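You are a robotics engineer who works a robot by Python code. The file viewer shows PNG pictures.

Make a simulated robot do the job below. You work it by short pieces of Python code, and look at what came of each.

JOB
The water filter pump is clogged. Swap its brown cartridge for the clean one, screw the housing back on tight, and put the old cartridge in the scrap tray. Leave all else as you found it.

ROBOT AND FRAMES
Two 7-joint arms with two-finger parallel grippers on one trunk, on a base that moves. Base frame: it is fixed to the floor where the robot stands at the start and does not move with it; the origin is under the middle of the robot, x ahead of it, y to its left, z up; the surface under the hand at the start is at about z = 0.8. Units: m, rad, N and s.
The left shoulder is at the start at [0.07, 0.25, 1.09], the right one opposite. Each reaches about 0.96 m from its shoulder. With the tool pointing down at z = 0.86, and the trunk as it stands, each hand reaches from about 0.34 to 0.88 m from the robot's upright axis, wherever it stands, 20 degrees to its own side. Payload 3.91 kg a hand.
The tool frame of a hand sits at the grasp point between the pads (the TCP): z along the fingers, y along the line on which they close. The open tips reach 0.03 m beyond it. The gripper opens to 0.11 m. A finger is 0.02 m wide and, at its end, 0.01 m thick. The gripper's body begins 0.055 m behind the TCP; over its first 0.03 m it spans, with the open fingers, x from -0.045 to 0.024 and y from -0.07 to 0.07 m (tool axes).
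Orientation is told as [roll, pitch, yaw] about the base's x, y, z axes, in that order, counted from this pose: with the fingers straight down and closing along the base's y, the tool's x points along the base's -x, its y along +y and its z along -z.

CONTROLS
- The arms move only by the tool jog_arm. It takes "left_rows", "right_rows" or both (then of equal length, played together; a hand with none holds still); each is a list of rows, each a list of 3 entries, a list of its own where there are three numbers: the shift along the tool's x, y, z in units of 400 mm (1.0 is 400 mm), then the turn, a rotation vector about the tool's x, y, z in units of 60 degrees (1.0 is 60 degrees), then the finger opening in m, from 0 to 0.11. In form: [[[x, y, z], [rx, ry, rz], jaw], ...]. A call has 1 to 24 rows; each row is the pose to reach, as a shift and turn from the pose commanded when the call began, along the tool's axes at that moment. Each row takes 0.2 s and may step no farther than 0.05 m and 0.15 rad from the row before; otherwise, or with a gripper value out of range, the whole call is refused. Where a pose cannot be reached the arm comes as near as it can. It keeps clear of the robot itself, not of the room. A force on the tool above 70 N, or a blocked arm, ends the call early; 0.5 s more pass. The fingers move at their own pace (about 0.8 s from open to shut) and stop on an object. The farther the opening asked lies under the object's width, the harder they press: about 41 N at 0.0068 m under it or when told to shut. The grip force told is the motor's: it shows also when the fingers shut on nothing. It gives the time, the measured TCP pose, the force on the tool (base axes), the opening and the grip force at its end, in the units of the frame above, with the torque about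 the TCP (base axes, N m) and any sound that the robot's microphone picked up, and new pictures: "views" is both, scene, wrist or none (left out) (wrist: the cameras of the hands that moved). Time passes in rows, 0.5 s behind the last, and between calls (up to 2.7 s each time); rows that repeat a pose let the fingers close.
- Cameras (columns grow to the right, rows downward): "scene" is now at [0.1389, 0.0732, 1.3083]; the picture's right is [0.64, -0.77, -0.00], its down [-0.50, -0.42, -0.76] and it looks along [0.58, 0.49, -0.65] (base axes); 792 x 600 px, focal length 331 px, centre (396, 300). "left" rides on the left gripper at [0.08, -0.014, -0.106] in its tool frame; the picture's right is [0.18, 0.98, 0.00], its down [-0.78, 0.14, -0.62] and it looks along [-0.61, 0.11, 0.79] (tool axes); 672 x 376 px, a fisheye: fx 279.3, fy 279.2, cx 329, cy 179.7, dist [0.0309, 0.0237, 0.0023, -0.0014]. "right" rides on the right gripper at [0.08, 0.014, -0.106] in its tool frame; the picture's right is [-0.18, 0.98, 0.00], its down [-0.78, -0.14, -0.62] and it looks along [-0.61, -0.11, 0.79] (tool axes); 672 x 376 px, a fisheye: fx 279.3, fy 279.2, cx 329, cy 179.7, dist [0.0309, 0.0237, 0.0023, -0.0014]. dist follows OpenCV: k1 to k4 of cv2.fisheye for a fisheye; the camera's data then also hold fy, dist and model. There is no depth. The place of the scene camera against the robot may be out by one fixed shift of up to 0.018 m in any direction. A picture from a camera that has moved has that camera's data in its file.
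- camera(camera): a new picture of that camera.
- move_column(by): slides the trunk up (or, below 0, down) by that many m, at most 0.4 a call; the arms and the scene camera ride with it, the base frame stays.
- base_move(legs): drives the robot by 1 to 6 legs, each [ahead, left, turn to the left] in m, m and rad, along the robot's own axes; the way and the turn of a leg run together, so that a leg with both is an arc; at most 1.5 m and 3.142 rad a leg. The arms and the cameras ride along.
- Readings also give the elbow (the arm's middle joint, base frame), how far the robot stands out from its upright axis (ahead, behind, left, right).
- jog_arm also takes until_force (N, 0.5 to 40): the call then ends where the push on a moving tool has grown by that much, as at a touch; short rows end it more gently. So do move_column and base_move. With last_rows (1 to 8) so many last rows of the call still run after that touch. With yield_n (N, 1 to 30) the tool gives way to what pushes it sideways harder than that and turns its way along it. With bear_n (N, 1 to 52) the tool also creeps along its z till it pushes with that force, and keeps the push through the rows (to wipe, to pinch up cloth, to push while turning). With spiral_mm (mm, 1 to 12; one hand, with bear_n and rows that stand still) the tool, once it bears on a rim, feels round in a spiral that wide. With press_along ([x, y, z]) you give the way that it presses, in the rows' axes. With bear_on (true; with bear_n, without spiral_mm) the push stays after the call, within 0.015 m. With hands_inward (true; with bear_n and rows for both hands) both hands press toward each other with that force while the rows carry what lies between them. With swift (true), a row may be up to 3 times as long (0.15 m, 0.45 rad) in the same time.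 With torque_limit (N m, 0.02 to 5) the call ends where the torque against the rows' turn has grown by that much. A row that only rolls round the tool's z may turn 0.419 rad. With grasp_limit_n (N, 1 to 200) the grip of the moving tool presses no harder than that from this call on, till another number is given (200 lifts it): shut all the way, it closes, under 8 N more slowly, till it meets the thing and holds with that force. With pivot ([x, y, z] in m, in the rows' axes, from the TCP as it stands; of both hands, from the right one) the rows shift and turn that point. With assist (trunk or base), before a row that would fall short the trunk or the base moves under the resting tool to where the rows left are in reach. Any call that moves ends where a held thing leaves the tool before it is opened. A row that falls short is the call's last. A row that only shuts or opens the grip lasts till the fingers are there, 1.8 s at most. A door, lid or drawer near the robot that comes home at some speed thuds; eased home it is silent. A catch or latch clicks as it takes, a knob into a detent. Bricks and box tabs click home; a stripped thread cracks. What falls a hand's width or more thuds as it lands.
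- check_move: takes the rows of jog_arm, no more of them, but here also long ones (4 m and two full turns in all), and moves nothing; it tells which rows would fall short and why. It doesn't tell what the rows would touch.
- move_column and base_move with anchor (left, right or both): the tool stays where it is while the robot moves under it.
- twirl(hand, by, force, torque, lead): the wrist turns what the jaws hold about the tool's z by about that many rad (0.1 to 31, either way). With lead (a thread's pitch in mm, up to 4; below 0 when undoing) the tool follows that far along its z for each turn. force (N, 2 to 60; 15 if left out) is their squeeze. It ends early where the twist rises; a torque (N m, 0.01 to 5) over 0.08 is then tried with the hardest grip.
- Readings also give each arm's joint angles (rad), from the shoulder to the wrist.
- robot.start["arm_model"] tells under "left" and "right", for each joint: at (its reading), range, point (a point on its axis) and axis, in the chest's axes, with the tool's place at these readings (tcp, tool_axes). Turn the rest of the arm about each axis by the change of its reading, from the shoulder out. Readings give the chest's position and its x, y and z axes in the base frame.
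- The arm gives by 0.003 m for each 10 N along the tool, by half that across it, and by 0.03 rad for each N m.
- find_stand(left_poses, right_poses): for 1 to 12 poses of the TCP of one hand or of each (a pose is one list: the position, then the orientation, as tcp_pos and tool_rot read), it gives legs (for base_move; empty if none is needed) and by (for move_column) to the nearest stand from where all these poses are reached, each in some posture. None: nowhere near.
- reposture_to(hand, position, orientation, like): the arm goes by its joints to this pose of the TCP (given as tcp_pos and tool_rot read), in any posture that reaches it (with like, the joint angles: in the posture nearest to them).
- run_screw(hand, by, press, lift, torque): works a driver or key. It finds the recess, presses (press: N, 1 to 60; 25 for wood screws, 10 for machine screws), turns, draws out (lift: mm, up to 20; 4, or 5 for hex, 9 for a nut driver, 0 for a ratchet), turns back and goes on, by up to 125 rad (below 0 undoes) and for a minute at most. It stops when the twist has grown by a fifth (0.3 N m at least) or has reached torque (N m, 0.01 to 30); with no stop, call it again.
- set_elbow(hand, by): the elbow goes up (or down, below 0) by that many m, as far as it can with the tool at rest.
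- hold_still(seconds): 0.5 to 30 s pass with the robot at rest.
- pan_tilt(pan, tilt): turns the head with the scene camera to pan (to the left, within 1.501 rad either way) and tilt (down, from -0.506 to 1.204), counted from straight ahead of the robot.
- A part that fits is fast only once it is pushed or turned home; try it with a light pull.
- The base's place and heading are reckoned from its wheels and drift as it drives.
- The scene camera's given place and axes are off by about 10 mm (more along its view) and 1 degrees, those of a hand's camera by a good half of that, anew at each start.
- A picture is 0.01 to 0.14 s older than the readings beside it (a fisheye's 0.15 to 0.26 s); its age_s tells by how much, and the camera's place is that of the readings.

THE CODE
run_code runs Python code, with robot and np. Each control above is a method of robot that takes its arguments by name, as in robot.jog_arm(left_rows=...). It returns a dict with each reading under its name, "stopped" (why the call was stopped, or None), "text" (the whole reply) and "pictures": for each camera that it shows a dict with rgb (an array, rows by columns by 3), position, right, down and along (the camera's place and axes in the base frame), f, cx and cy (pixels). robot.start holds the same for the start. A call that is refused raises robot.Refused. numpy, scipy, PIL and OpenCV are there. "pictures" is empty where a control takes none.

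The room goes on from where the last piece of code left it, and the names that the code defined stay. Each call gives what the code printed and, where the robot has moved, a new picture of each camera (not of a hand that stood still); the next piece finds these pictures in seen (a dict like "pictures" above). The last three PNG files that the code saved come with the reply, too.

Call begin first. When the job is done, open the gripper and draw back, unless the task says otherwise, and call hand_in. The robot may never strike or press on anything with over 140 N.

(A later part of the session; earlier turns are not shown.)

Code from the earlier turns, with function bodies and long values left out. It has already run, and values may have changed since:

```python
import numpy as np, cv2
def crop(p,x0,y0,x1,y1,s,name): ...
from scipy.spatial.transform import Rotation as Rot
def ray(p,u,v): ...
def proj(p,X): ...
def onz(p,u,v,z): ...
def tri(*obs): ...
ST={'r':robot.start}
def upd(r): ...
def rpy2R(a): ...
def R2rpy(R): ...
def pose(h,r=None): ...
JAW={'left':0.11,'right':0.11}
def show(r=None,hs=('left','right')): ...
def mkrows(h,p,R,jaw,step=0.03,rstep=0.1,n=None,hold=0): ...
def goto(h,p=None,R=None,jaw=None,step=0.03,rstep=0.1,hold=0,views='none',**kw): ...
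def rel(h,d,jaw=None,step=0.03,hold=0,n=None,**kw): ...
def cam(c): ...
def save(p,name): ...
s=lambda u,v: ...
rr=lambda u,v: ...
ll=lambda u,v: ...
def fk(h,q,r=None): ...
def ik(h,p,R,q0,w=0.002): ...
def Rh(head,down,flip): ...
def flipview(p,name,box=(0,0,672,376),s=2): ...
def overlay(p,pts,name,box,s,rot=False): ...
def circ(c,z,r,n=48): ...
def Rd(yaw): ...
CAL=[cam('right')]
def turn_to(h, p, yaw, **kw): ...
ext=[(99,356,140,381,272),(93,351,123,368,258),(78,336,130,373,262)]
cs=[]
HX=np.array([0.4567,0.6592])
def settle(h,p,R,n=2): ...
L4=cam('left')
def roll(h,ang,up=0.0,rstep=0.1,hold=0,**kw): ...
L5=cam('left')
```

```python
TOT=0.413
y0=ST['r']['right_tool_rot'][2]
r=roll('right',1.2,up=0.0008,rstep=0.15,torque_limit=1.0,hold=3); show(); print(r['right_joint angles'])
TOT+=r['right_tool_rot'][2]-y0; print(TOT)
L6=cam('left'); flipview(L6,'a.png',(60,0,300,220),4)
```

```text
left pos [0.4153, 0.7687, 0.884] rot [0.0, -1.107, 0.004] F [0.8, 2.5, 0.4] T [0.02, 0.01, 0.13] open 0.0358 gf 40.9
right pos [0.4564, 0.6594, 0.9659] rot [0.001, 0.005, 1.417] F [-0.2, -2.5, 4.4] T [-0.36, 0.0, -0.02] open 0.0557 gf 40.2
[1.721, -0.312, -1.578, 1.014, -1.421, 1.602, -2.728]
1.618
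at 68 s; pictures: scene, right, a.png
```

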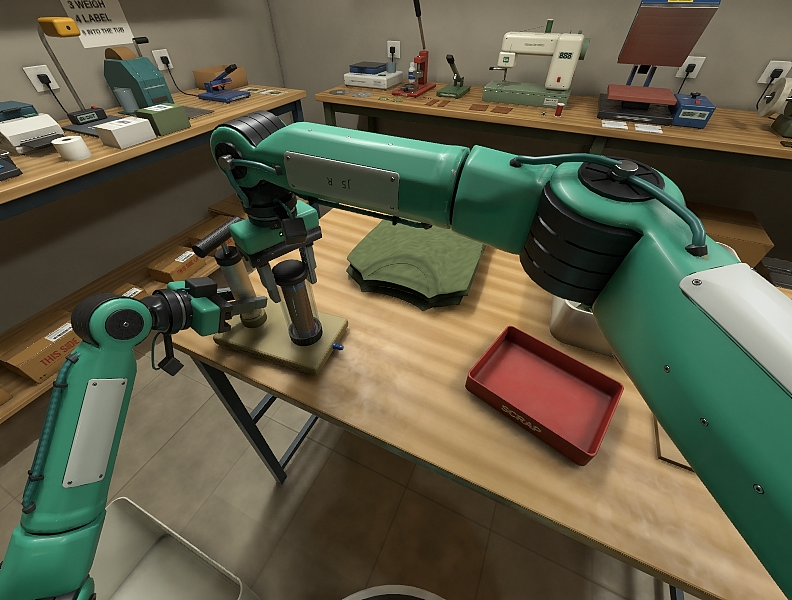

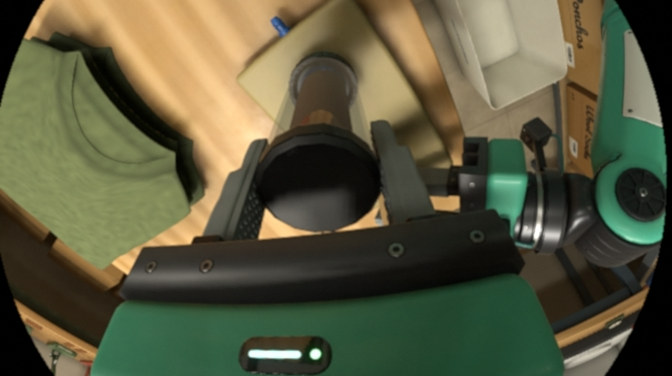

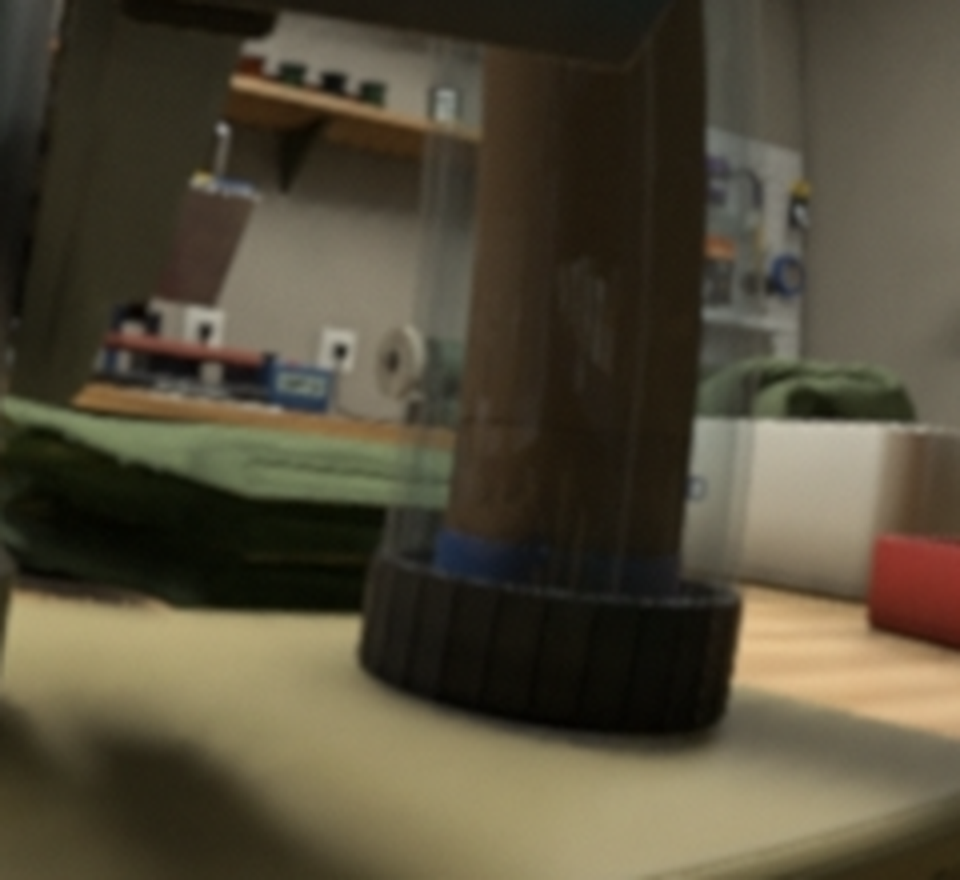

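```python
def brief(tag,h='right'):
    r=ST['r']; print(tag,'z %.4f'%r[h+'_tcp_pos'][2],'xy',r[h+'_tcp_pos'][:2],'yaw',r[h+'_tool_rot'][2],'F',r[h+'_contact_force'],'T',r[h+'_torque'],'op',r[h+'_opening'],'| L',r['left_contact_force'],r['stopped'] or '', [l for l in r['text'].split('\n') if 'sound' in l.lower() or 'click' in l.lower()] or '')
def pulltest(d=0.003):
    rel('right',[0,0,d],n=2,hold=3); brief(' pull'); z=ST['r']['right_tcp_pos'][2]; f=ST['r']['right_contact_force'][2]
    return f
def unstroke():
    global TOT
    rel('right',[0,0,0],jaw=0.07,n=1,hold=1)
    z=0.9655+TOT/(2*np.pi)*0.003
    goto('right',np.r_[HX,z],Rd(-0.2),rstep=0.14,hold=2); settle('right',np.r_[HX,z],Rd(-0.2),1)
    rel('right',[0,0,0],jaw=0.0,n=1,hold=3); brief(' grip')
    y0=ST['r']['right_tool_rot'][2]
    r=roll('right',1.6,up=0.0008,rstep=0.2,torque_limit=1.0,hold=3); TOT+=r['right_tool_rot'][2]-y0; brief('turn %.2f'%TOT)
f=pulltest(); rel('right',[0,0,-0.003],n=1,hold=1)
unstroke(); f=pulltest()
L6=cam('left'); flipview(L6,'a.png',(60,0,300,220),4)
```

```text
pull z 0.9659 xy [0.4564, 0.6594] yaw 1.419 F [-0.6, 0.7, -4.6] T [-0.34, 0.04, -0.03] op 0.0557 | L [0.9, 0.6, 0.1]  
 grip z 0.9674 xy [0.4582, 0.6592] yaw -0.199 F [1.8, 1.8, 1.4] T [0.04, -0.03, 0.02] op 0.056 | L [1.8, 1.1, 0.0]  
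turn 3.21 z 0.9678 xy [0.4563, 0.661] yaw 1.396 F [0.5, 10.6, 1.1] T [-0.01, -0.03, -0.07] op 0.056 | L [2.3, -0.5, 0.1]  
 pull z 0.9678 xy [0.4563, 0.661] yaw 1.398 F [1.2, 10.0, -2.2] T [-0.16, 0.12, 0.05] op 0.056 | L [-0.1, -1.3, -0.7]
at 78 s; pictures: scene, a.png
```

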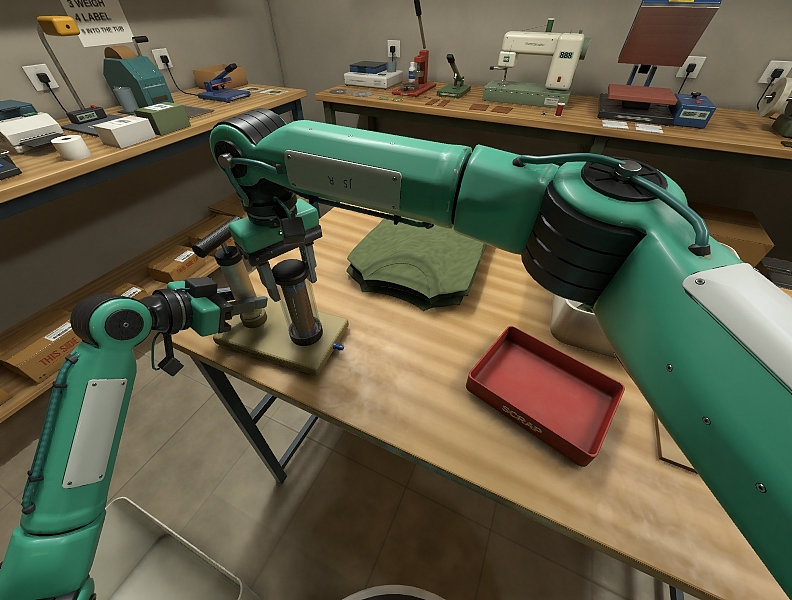

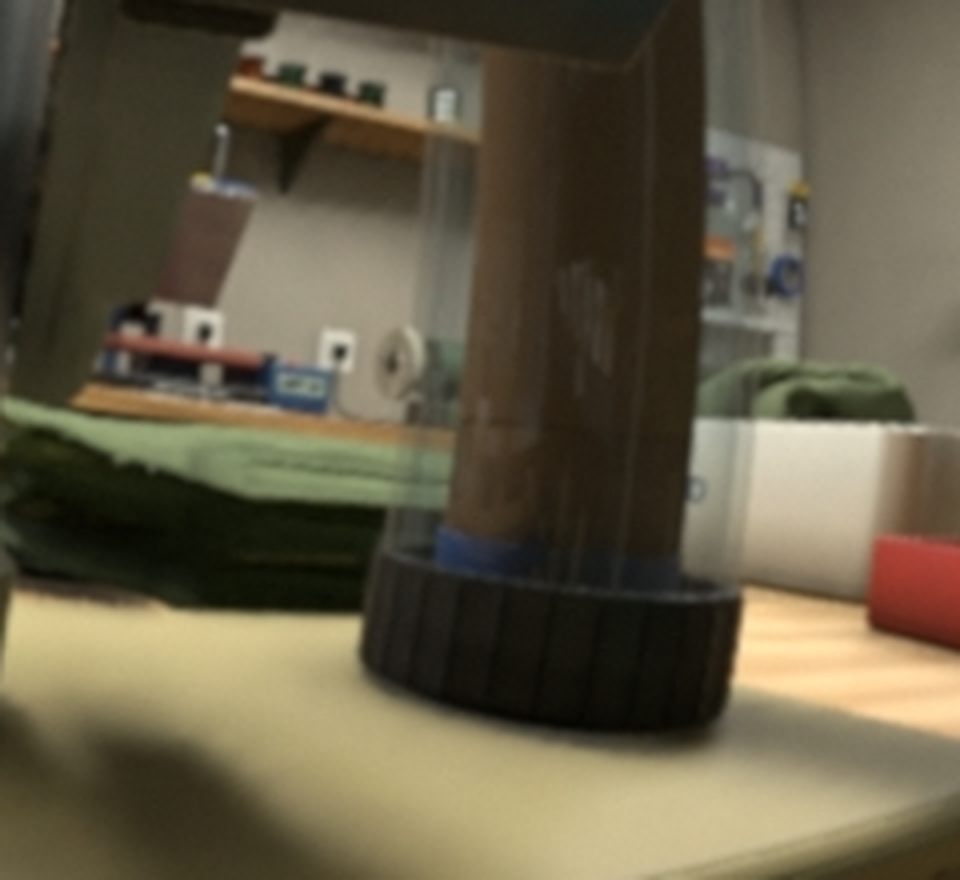

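```python
def unstroke(g=18):
    global TOT
    rel('right',[0,0,-0.003],n=1,hold=1)
    rel('right',[0,0,0],jaw=0.07,n=1,hold=1)
    roll('right',-1.6,rstep=0.2,hold=3); brief(' back')
    rel('right',[0,0,0],jaw=0.0,n=1,hold=5,grasp_limit_n=g); brief(' grip')
    y0=ST['r']['right_tool_rot'][2]
    r=roll('right',1.6,up=0.0008,rstep=0.2,torque_limit=1.0,hold=3); TOT+=r['right_tool_rot'][2]-y0; brief('turn %.2f'%TOT)
    z0=ST['r']['right_tcp_pos'][2]
    pulltest()
    return ST['r']['right_tcp_pos'][2]-z0
for i in range(2):
    dz=unstroke()
    if dz>0.0015: break
L6=cam('left'); flipview(L6,'a.png',(60,0,300,220),4)
```

```text
back z 0.9660 xy [0.456, 0.6583] yaw -0.195 F [-0.7, -0.1, 0.3] T [0.02, -0.02, 0.01] op 0.0697 | L [0.4, 1.7, -0.1]  
 grip z 0.9660 xy [0.4559, 0.6592] yaw -0.203 F [0.0, 4.2, 1.4] T [0.04, 0.0, -0.01] op 0.0562 | L [0.7, -0.3, 0.0]  
turn 4.82 z 0.9677 xy [0.4566, 0.6584] yaw 1.4 F [-1.3, -1.0, 0.1] T [0.07, -0.02, 0.04] op 0.0562 | L [1.6, 1.6, 0.3]  
 pull z 0.9677 xy [0.4565, 0.6584] yaw 1.399 F [0.4, -0.3, -8.6] T [0.09, -0.03, 0.05] op 0.0562 | L [-0.9, 0.3, 0.3]  
 back z 0.9680 xy [0.456, 0.6585] yaw -0.205 F [0.4, 0.7, 0.0] T [0.0, 0.02, 0.0] op 0.0704 | L [0.0, 1.3, -0.1]  
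 grip z 0.9680 xy [0.4571, 0.6599] yaw -0.203 F [2.3, 1.9, 0.6] T [0.03, -0.02, 0.03] op 0.056 | L [1.8, 0.8, -0.1]  
turn 6.43 z 0.9698 xy [0.4563, 0.6597] yaw 1.407 F [0.6, 4.2, 0.7] T [0.02, 0.03, -0.03] op 0.056 | L [2.0, -0.4, -0.6]  
 pull z 0.9698 xy [0.4563, 0.6597] yaw 1.407 F [-0.5, 5.2, -6.7] T [0.11, -0.04, -0.03] op 0.056 | L [0.9, -0.1, -0.8]
at 98 s; pictures: scene, a.png
```

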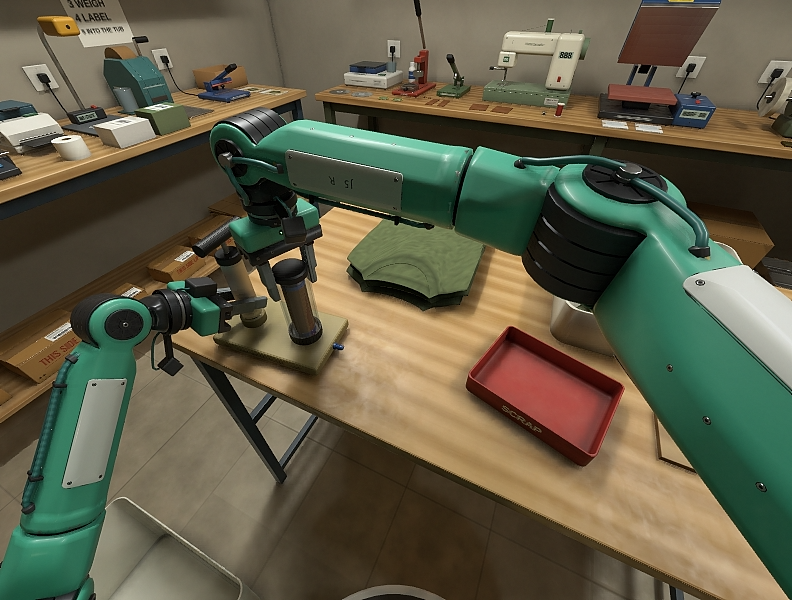

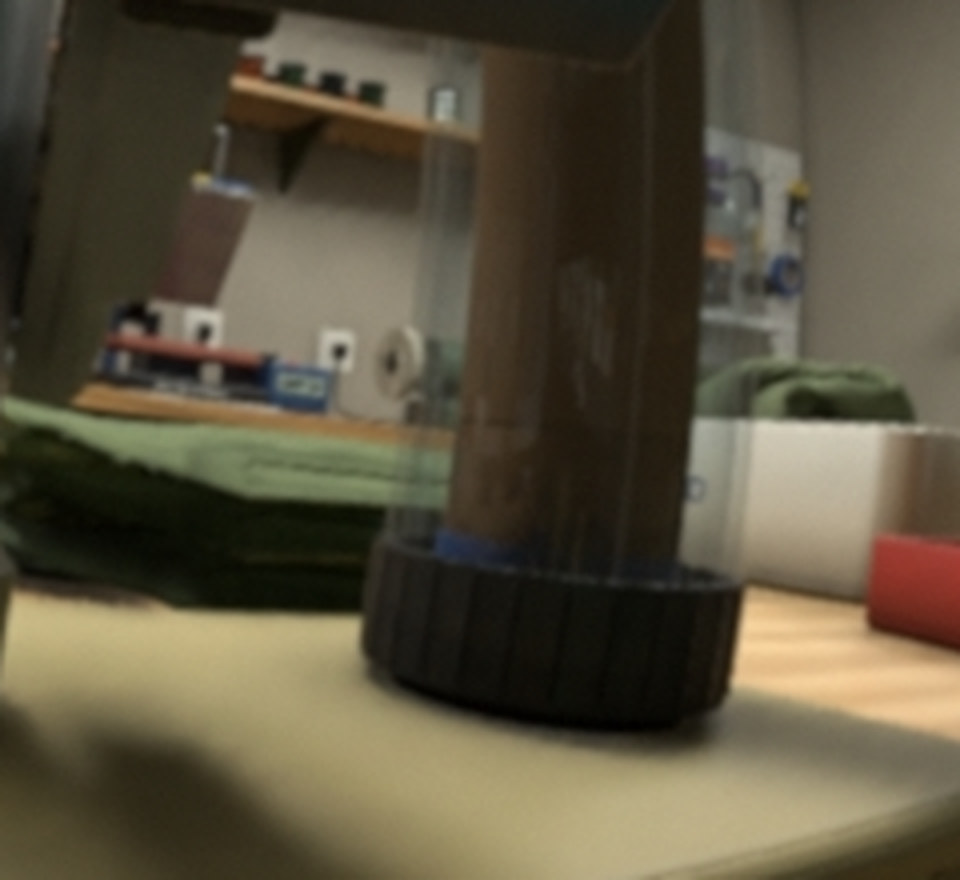

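```python
for i in range(3):
    dz=unstroke()
    if dz>0.0012 or ST['r']['right_contact_force'][2]>-3.5: break
L6=cam('left'); flipview(L6,'a.png',(60,0,300,220),4)
```

```text
back z 0.9693 xy [0.4557, 0.6579] yaw -0.199 F [0.1, 0.7, -1.3] T [-0.01, -0.02, 0.01] op 0.0702 | L [0.5, 2.1, 0.0]  
 grip z 0.9700 xy [0.4562, 0.6583] yaw -0.199 F [1.1, 0.8, 1.0] T [0.05, -0.01, 0.02] op 0.056 | L [-0.3, 0.4, 0.0]  
turn 8.03 z 0.9705 xy [0.4558, 0.6592] yaw 1.402 F [0.3, 4.9, 0.2] T [0.05, -0.01, 0.0] op 0.056 | L [1.1, -0.1, 0.1]  
 pull z 0.9705 xy [0.4558, 0.6591] yaw 1.402 F [2.5, 8.6, -5.6] T [0.08, -0.1, 0.03] op 0.056 | L [-0.8, -2.4, 0.2]  
 back z 0.9691 xy [0.4556, 0.6581] yaw -0.197 F [0.1, 0.5, -0.2] T [0.02, -0.01, 0.01] op 0.07 | L [0.2, 0.9, 0.4]  
 grip z 0.9696 xy [0.4545, 0.66] yaw -0.197 F [0.7, 3.9, 0.3] T [0.03, -0.03, 0.01] op 0.056 | L [0.4, 0.4, 0.0]  
turn 9.62 z 0.9695 xy [0.4558, 0.6589] yaw 1.399 F [-2.2, 1.3, -1.3] T [0.09, 0.0, -0.02] op 0.056 | L [1.0, 1.4, 0.2]  
 pull z 0.9695 xy [0.4558, 0.6589] yaw 1.399 F [-2.4, 1.9, -8.5] T [0.09, -0.06, -0.02] op 0.056 | L [0.4, -0.5, -0.1]  
 back z 0.9710 xy [0.4566, 0.6575] yaw -0.203 F [-0.3, 0.1, -0.5] T [0.02, -0.02, 0.0] op 0.0703 | L [0.3, 1.5, 0.4]  
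 grip z 0.9695 xy [0.4572, 0.6582] yaw -0.204 F [0.2, 4.9, 1.4] T [0.0, -0.01, -0.01] op 0.0566 | L [0.2, -0.2, -0.5]  
turn 11.23 z 0.9725 xy [0.4562, 0.6595] yaw 1.399 F [-1.0, 8.2, -0.1] T [-0.03, -0.07, -0.07] op 0.0559 | L [1.2, 0.3, -0.1]  
 pull z 0.9725 xy [0.4562, 0.6595] yaw 1.399 F [-1.3, 7.6, -6.5] T [-0.01, -0.06, -0.02] op 0.0559 | L [0.7, -1.4, -0.1]
at 127 s; pictures: scene, a.png
```

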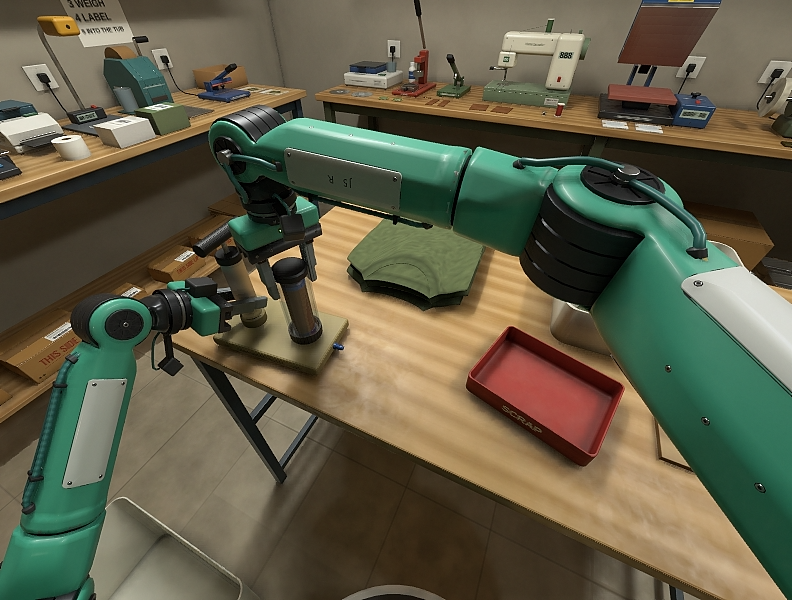

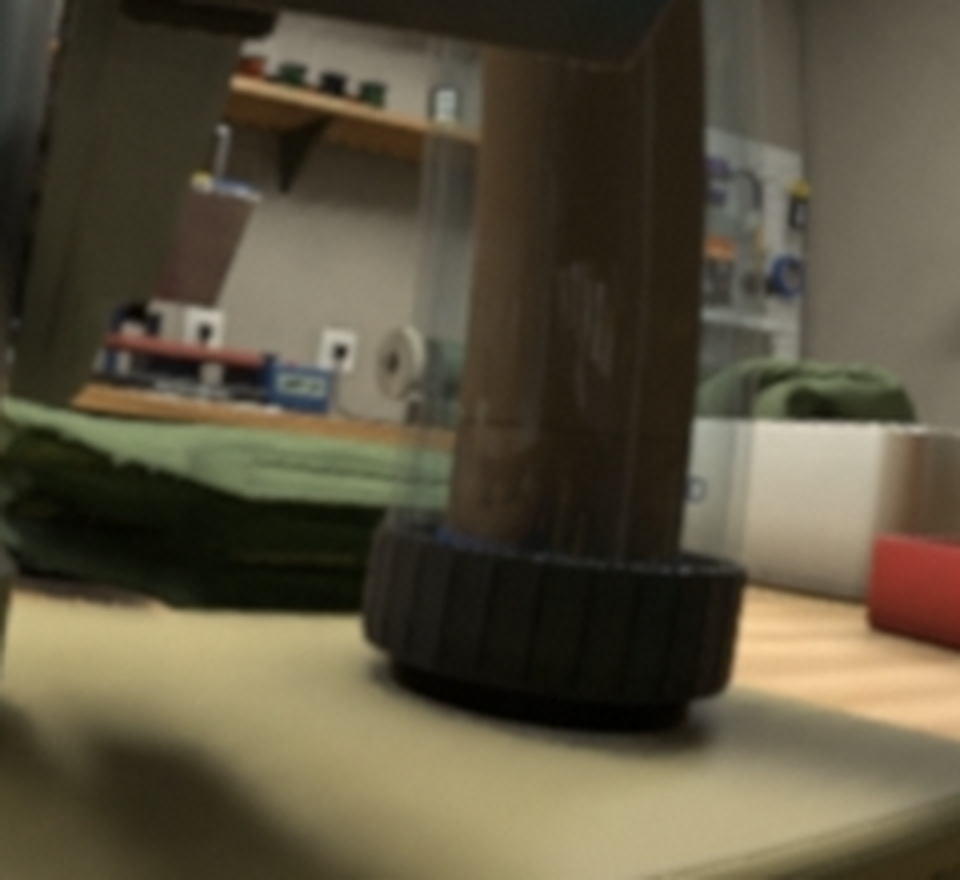

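```python
rel('right',[0.0003,0.001,0],n=1,hold=1); brief('shift')
for i in range(3):
    dz=unstroke()
    if dz>0.0012 or ST['r']['right_contact_force'][2]>-3.5: break
L6=cam('left'); flipview(L6,'a.png',(60,0,300,220),4)
```

```text
shift z 0.9725 xy [0.4562, 0.6595] yaw 1.399 F [-0.2, 4.6, -6.7] T [0.03, -0.04, -0.05] op 0.0559 | L [0.4, 0.5, 0.0]  
 back z 0.9716 xy [0.4551, 0.6592] yaw -0.199 F [0.5, 0.6, -1.1] T [0.0, 0.02, 0.01] op 0.0701 | L [-0.3, 0.8, -0.7]  
 grip z 0.9720 xy [0.4555, 0.659] yaw -0.2 F [-0.4, -0.9, 1.2] T [-0.13, 0.1, 0.01] op 0.0562 | L [0.3, 2.4, 0.0]  
turn 12.83 z 0.9735 xy [0.4559, 0.6578] yaw 1.405 F [-0.6, -1.1, 3.1] T [0.0, 0.03, -0.04] op 0.0562 | L [0.5, 1.1, 0.7]  
 pull z 0.9735 xy [0.4559, 0.6578] yaw 1.403 F [-1.6, -1.7, -4.6] T [0.02, -0.03, 0.01] op 0.0562 | L [0.1, 1.2, 0.4]  
 back z 0.9725 xy [0.4566, 0.6603] yaw -0.203 F [-0.1, -0.5, 0.9] T [0.03, 0.0, 0.02] op 0.0702 | L [0.4, 1.0, 0.0]  
 grip z 0.9723 xy [0.4564, 0.66] yaw -0.202 F [-1.9, -1.9, -0.7] T [0.06, 0.0, -0.02] op 0.0564 | L [-0.4, 1.1, -0.4]  
turn 14.44 z 0.9717 xy [0.4567, 0.6593] yaw 1.404 F [-2.4, -1.7, 0.1] T [0.06, -0.01, 0.06] op 0.0564 | L [0.5, 1.3, -0.2]  
 pull z 0.9717 xy [0.4567, 0.6592] yaw 1.404 F [-2.5, 0.6, -6.0] T [0.0, -0.06, 0.03] op 0.0564 | L [0.6, 0.1, -0.7]  
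 back z 0.9733 xy [0.4562, 0.6598] yaw -0.198 F [-0.4, -0.1, 0.6] T [-0.01, -0.01, 0.03] op 0.0706 | L [-0.6, 1.3, -0.5]  
 grip z 0.9733 xy [0.4566, 0.6602] yaw -0.199 F [3.2, 1.6, 0.2] T [0.08, -0.01, 0.0] op 0.0562 | L [-0.2, 0.9, 0.8]  
turn 16.04 z 0.9742 xy [0.4565, 0.6601] yaw 1.407 F [-2.4, 2.6, 0.6] T [0.01, -0.04, -0.07] op 0.0562 | L [1.4, 0.6, -1.0]  
 pull z 0.9743 xy [0.4565, 0.6601] yaw 1.407 F [-1.8, 1.6, -6.9] T [0.08, 0.01, -0.02] op 0.0562 | L [0.3, -0.2, -0.4]
at 156 s; pictures: scene, a.png
```

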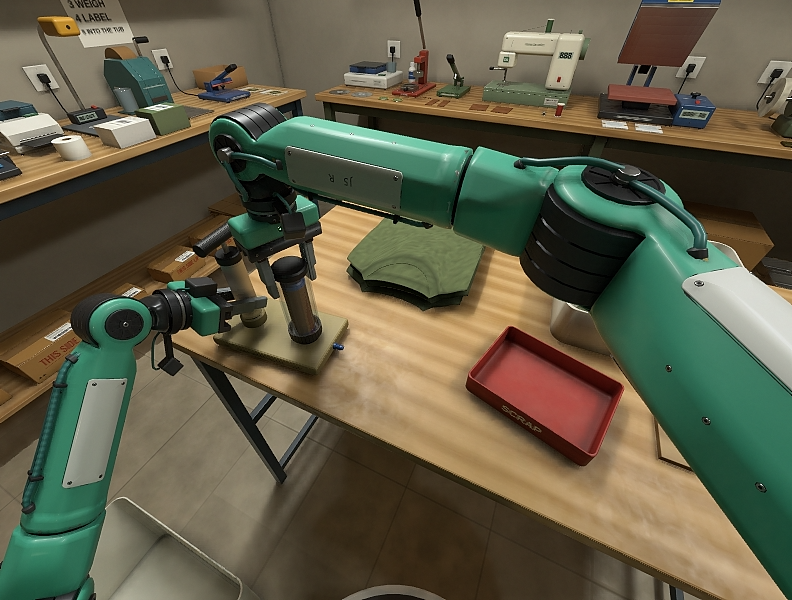

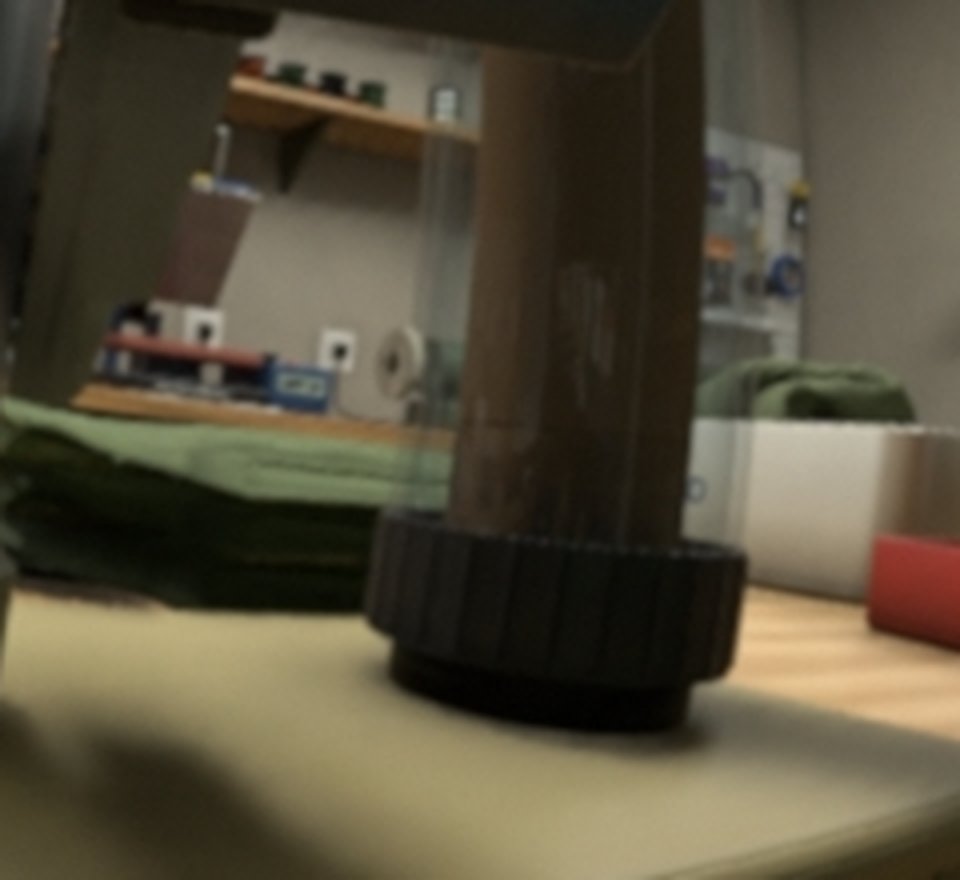

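```python
for i in range(3):
    dz=unstroke()
    if dz>0.0012 or ST['r']['right_contact_force'][2]>-3.5: break
L6=cam('left'); flipview(L6,'a.png',(60,0,300,220),4)
```

```text
back z 0.9744 xy [0.4565, 0.6598] yaw -0.201 F [-0.5, 0.0, -0.4] T [0.0, -0.01, -0.01] op 0.0702 | L [0.4, 1.2, 0.3]  
 grip z 0.9740 xy [0.4566, 0.659] yaw -0.201 F [-1.3, -1.5, -0.5] T [0.02, -0.06, 0.01] op 0.056 | L [0.9, 1.7, 0.2]  
turn 17.65 z 0.9735 xy [0.4573, 0.6595] yaw 1.405 F [-3.3, -1.8, 1.0] T [0.1, -0.03, -0.02] op 0.056 | L [0.7, 2.2, 0.4]  
 pull z 0.9735 xy [0.4573, 0.6595] yaw 1.405 F [-3.2, 1.0, -4.6] T [0.04, -0.03, -0.03] op 0.056 | L [0.9, 0.8, 0.1]  
 back z 0.9741 xy [0.457, 0.6592] yaw -0.199 F [-0.6, 0.7, -0.4] T [0.01, 0.01, -0.01] op 0.0699 | L [0.6, 1.0, -0.1]  
 grip z 0.9753 xy [0.4573, 0.659] yaw -0.202 F [2.1, 2.5, -0.1] T [-0.09, 0.08, 0.0] op 0.0563 | L [0.9, 1.4, 0.8]  
turn 19.25 z 0.9753 xy [0.4563, 0.6581] yaw 1.402 F [-0.3, 1.4, -0.4] T [0.13, -0.05, 0.0] op 0.0563 | L [1.0, 0.5, -0.3]  
 pull z 0.9785 xy [0.457, 0.6592] yaw 1.4 F [-0.6, 0.1, -1.1] T [0.02, 0.01, 0.0] op 0.0563 | L [0.4, 1.5, -0.1]
at 175 s; pictures: scene, right, a.png
```

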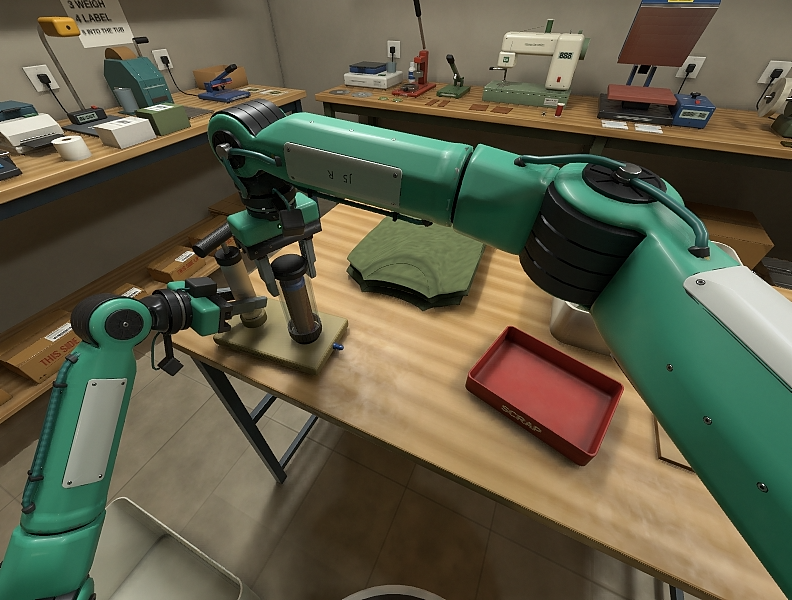

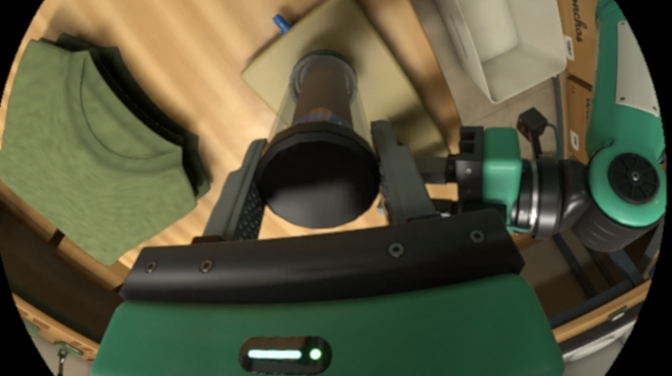

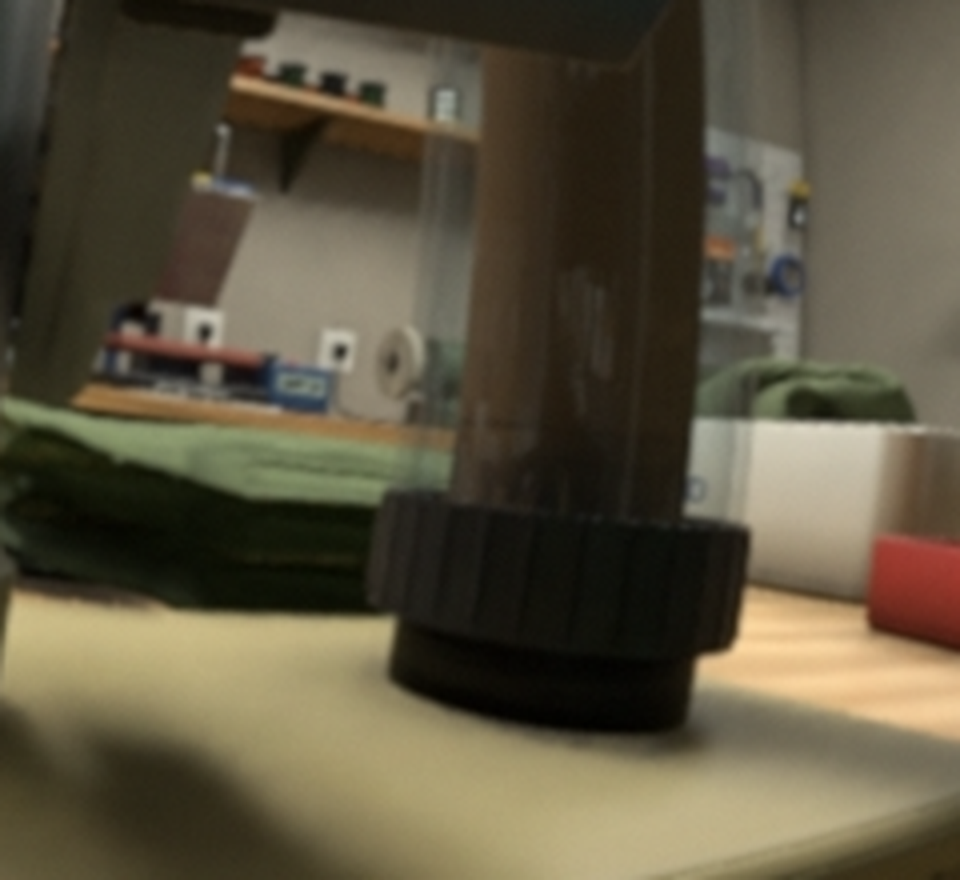

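```python
HOFF=dict(ST['r'])
r=rel('right',[0,0,0],n=1,hold=2,grasp_limit_n=30); brief('grip')
print(robot.check_move(right_rows=[[[0,0,-0.16*i/8/0.4],[0,0,0],0.0] for i in range(1,9)])['text'])
r=rel('right',[0,0,0.03],step=0.005,until_force=5,hold=2); brief('up')
L7=cam('left'); flipview(L7,'a.png',(60,0,300,220),4)
if not r['stopped']:
    r=rel('right',[0,0,0.06],step=0.005,until_force=5,hold=2); brief('up'); show(hs=['right']); print(r['right_joint angles'])
```

```text
grip z 0.9786 xy [0.4568, 0.6592] yaw 1.4 F [0.2, -0.6, -0.5] T [0.03, -0.02, -0.02] op 0.0559 | L [-0.6, 0.8, -0.3]  
every row is in reach
STOPPED: stopped in row 5 (right hand): the force on the tool changed by as much as was asked; the commanded pose now lies on the row's line, as far along as the tool got
up z 0.9931 xy [0.4559, 0.6584] yaw 1.4 F [-1.0, -1.5, -0.1] T [0.02, -0.01, 0.01] op 0.0558 | L [0.2, 1.3, -0.2] stopped in row 5 (right hand): the force on the tool changed by as much as was asked; the commanded pose now lies on the row's line, as far along as the tool got
at 177 s; pictures: scene, right, a.png
```

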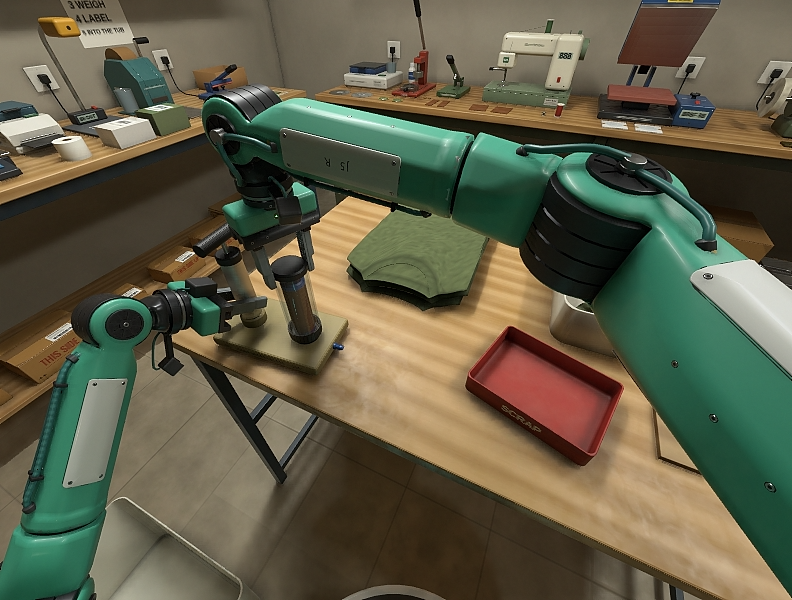

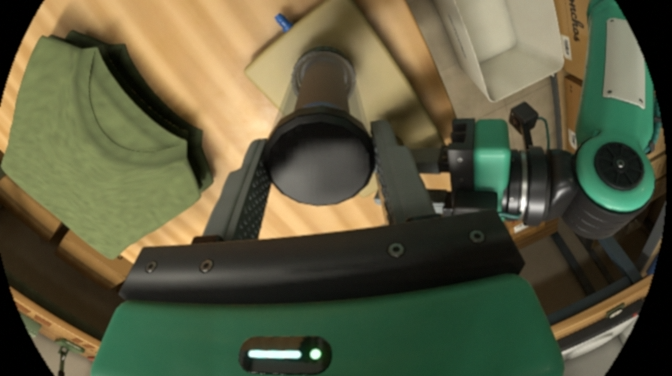

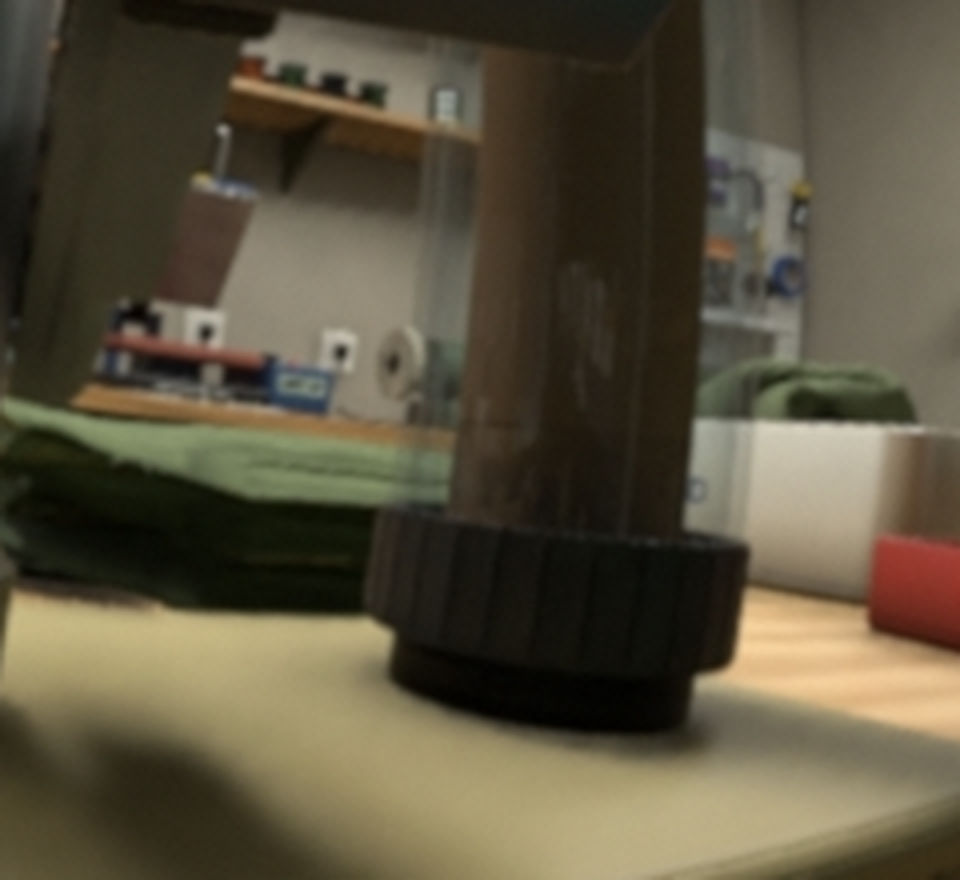

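```python
print(ST['r']['text'])
R7=cam('right'); crop(R7,220,20,440,240,4,'b.png')
S7=cam('scene'); crop(S7,230,210,360,370,6,'c.png')
```

```text
time_s: 177.0
left_tcp_pos: [0.415, 0.7686, 0.8843]
left_tool_rot: [-0.001, -1.108, 0.006]
left_contact_force: [0.2, 1.3, -0.2]
left_torque: [0.0, -0.06, -0.02]
left_opening: 0.0358
left_gripper_force: 39.9
left_joint angles: [0.099, 0.501, 0.279, 2.119, 1.016, -1.236, -0.353]
left_elbow: [-0.0163, 0.6294, 0.7456]
right_tcp_pos: [0.4559, 0.6584, 0.9931]
right_tool_rot: [0.001, -0.001, 1.4]
right_contact_force: [-1.0, -1.5, -0.1]
right_torque: [0.02, -0.01, 0.01]
right_opening: 0.0558
right_gripper_force: 24.9
right_joint angles: [1.73, -0.312, -1.51, 1.004, -1.45, 1.656, -2.712]
right_elbow: [0.5313, 0.292, 1.1527]
right joints allow a turn about the tool's z of: [5.76, -0.175]
trunk travel left (down, up): [-0.524, 0.416]
robot x, y, heading: [0.0939, 0.1802, 0.502]
stands out: [0.611, 0.29, 0.524, 0.323]
chest position: [0.0943, 0.1811, 1.0894]
chest axes: [[0.8762, 0.4819, -0.0033], [-0.4819, 0.8762, -0.0022], [0.0018, 0.0035, 1.0]]
head pan, tilt: [0.148, 0.749]
stopped in row 5 (right hand): the force on the tool changed by as much as was asked; the commanded pose now lies on the row's line, as far along as the tool got
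at 177 s; pictures: b.png, c.png
```

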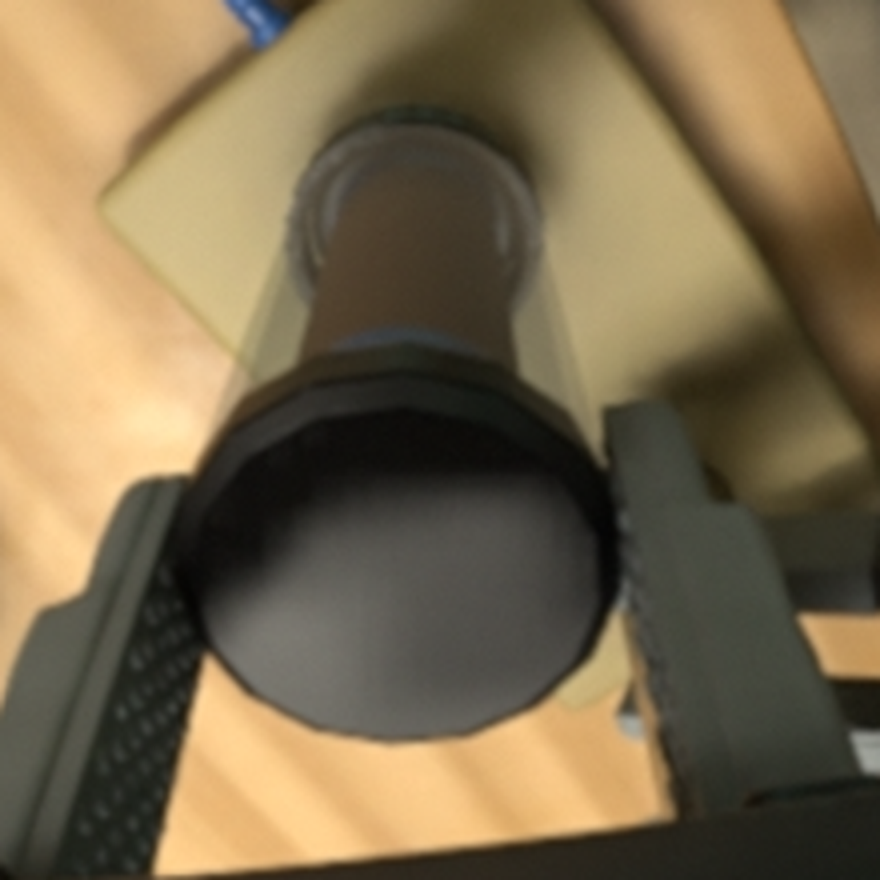

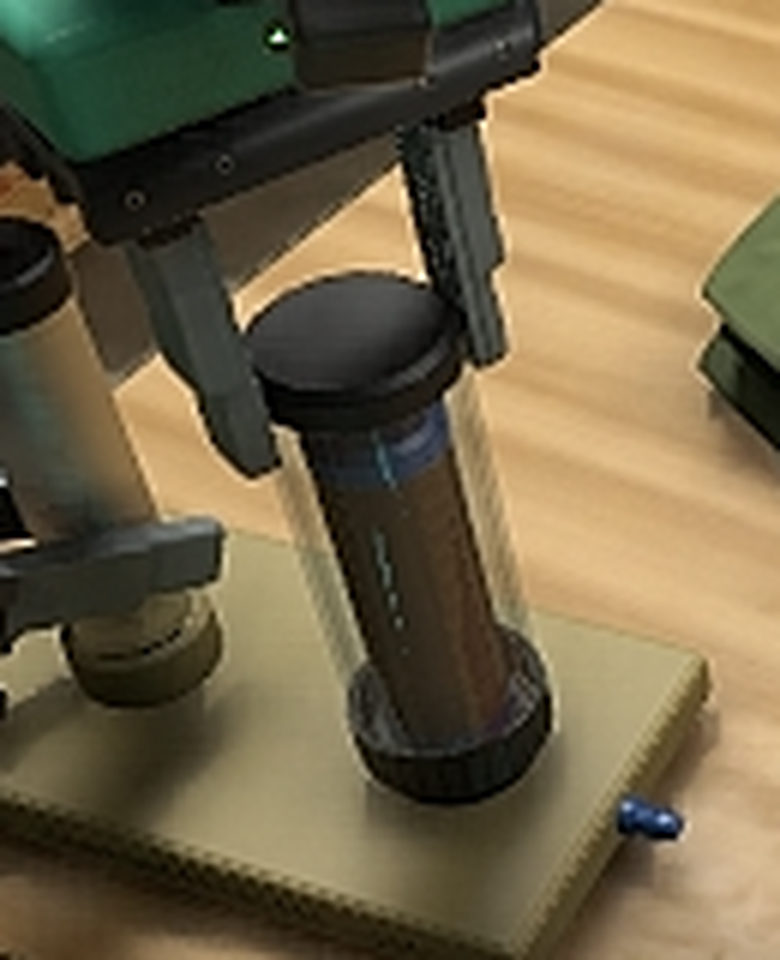

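```python
rel('right',[0,0,0],jaw=0.07,n=1,hold=1)
r=goto('right',[0.4566,0.6593,0.9745],Rd(1.4),step=0.01,hold=4); brief('down')
r=rel('right',[0,0,0],jaw=0.0,n=1,hold=10,grasp_limit_n=30); brief('grip'); show(hs=['right'])
HOFF=dict(ST['r'])
r=rel('right',[0,0,0.008],step=0.002,until_force=8,hold=3); brief('up')
L7=cam('left'); flipview(L7,'a.png',(60,0,300,220),4)
```

```text
down z 0.9741 xy [0.456, 0.6596] yaw 1.397 F [-0.8, -0.1, -0.3] T [-0.04, -0.02, 0.04] op 0.0698 | L [0.1, 0.3, 0.9]  
grip z 0.9741 xy [0.4559, 0.6598] yaw 1.397 F [-1.5, -0.1, -0.4] T [0.03, 0.0, 0.0] op 0.056 | L [1.1, 0.1, 0.5]  
right pos [0.4559, 0.6598, 0.9741] rot [0.001, 0.002, 1.397] F [-1.5, -0.1, -0.4] T [0.03, 0.0, 0.0] open 0.056 gf 27.7
STOPPED: stopped in row 3 (right hand): the force on the tool changed by as much as was asked; the commanded pose now lies on the row's line, as far along as the tool got
up z 0.9742 xy [0.4555, 0.6594] yaw 1.4 F [-0.3, 0.1, 0.7] T [0.0, 0.0, 0.0] op 0.056 | L [-0.9, 0.0, -0.1] stopped in row 3 (right hand): the force on the tool changed by as much as was asked; the commanded pose now lies on the row's line, as far along as the tool got
at 183 s; pictures: scene, right, a.png
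```

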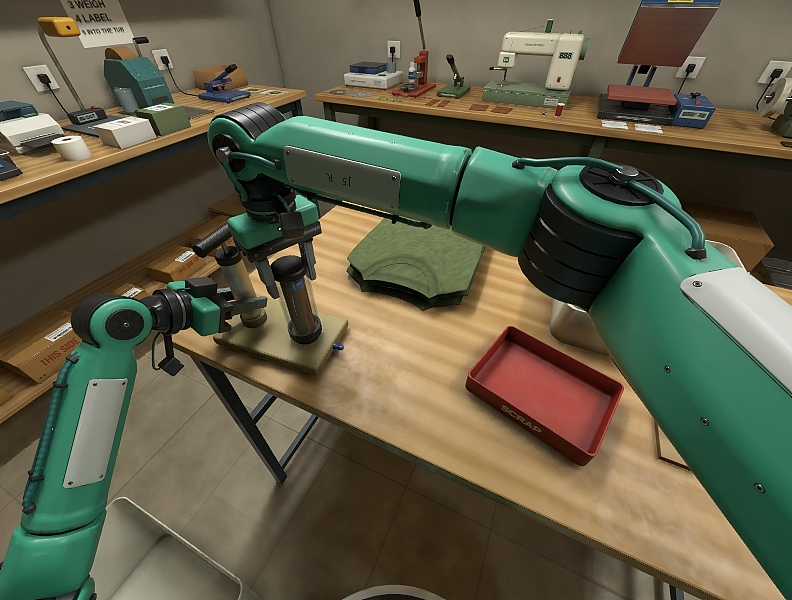

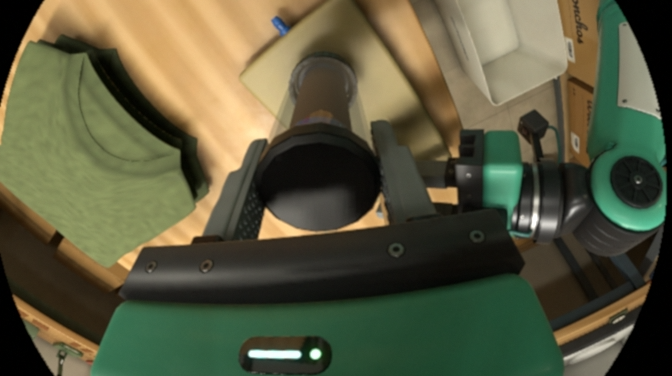

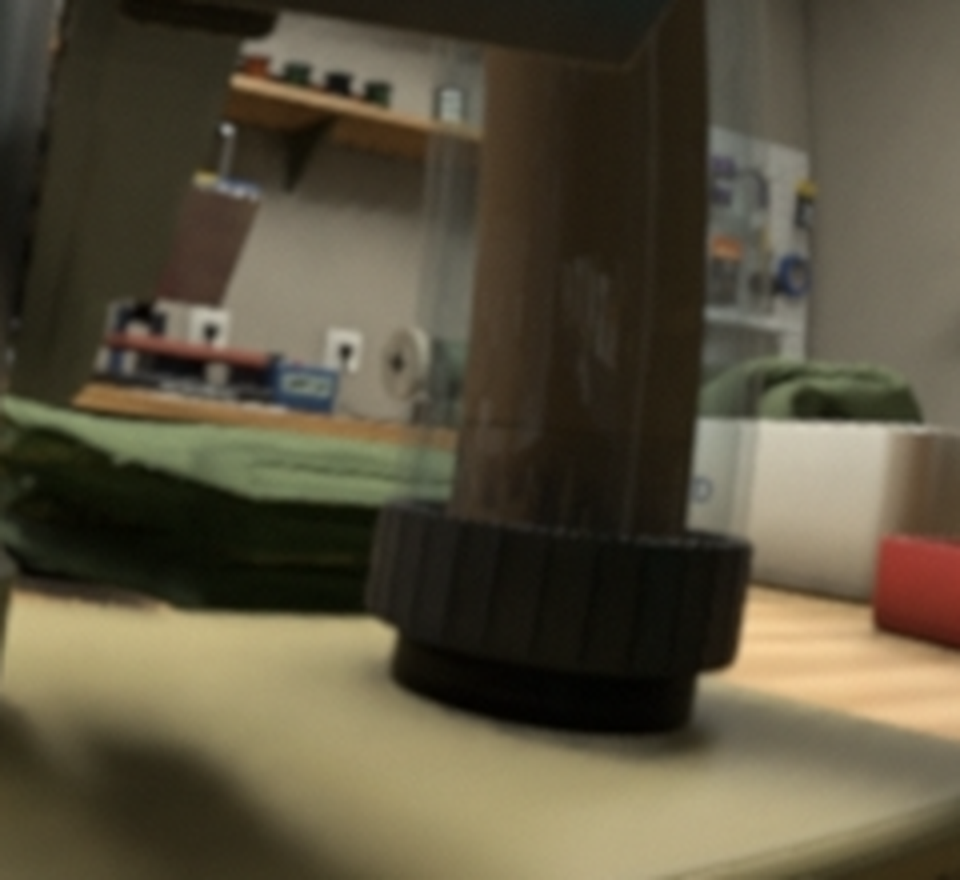

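```python
rel('right',[0,0,0],jaw=0.07,n=1,hold=1)
roll('right',-1.6,rstep=0.2,hold=3); brief(' back')
r=rel('right',[0,0,0],jaw=0.0,n=1,hold=10); brief('grip'); HOFF=dict(ST['r'])
rel('right',[0,0,0.0015],n=1,hold=2); brief('pull')
for i in range(4):
    r=roll('right',0.3,up=0.0003,rstep=0.1,torque_limit=1.0,hold=3); brief('turn')
    if r['right_tcp_pos'][2]>HOFF['right_tcp_pos'][2]+0.0016 and r['right_contact_force'][2]>-2: break
r=rel('right',[0,0,0.008],step=0.002,until_force=8,hold=3); brief('up')
L7=cam('left'); flipview(L7,'a.png',(60,0,300,220),4)
```

```text
back z 0.9757 xy [0.4565, 0.6598] yaw -0.198 F [-1.2, 0.7, -0.3] T [0.01, 0.04, 0.02] op 0.0698 | L [-0.6, 0.0, 0.0]  
grip z 0.9755 xy [0.4563, 0.6597] yaw -0.197 F [0.3, -0.9, -0.4] T [0.02, 0.02, 0.0] op 0.056 | L [-1.3, 0.3, 0.4]  
pull z 0.9753 xy [0.4552, 0.6607] yaw -0.197 F [0.3, 0.1, -0.9] T [-0.02, 0.01, -0.02] op 0.056 | L [-1.2, 0.0, 0.4]  
turn z 0.9749 xy [0.4554, 0.6605] yaw 0.093 F [0.1, -0.9, -0.2] T [-0.05, 0.01, 0.0] op 0.056 | L [-0.4, -0.7, 0.2]  
turn z 0.9767 xy [0.455, 0.6588] yaw 0.404 F [-0.3, 0.0, -1.4] T [0.0, -0.01, -0.01] op 0.056 | L [-0.7, -0.1, 0.0]  
turn z 0.9773 xy [0.4569, 0.6596] yaw 0.701 F [1.2, 0.1, -0.9] T [-0.03, 0.01, -0.01] op 0.056 | L [-0.8, -0.1, 0.6]  
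up z 0.9844 xy [0.4556, 0.6599] yaw 0.701 F [0.0, -0.7, -0.9] T [-0.02, 0.01, 0.01] op 0.056 | L [-1.7, -0.2, -1.1]
at 196 s; pictures: scene, right, a.png
```

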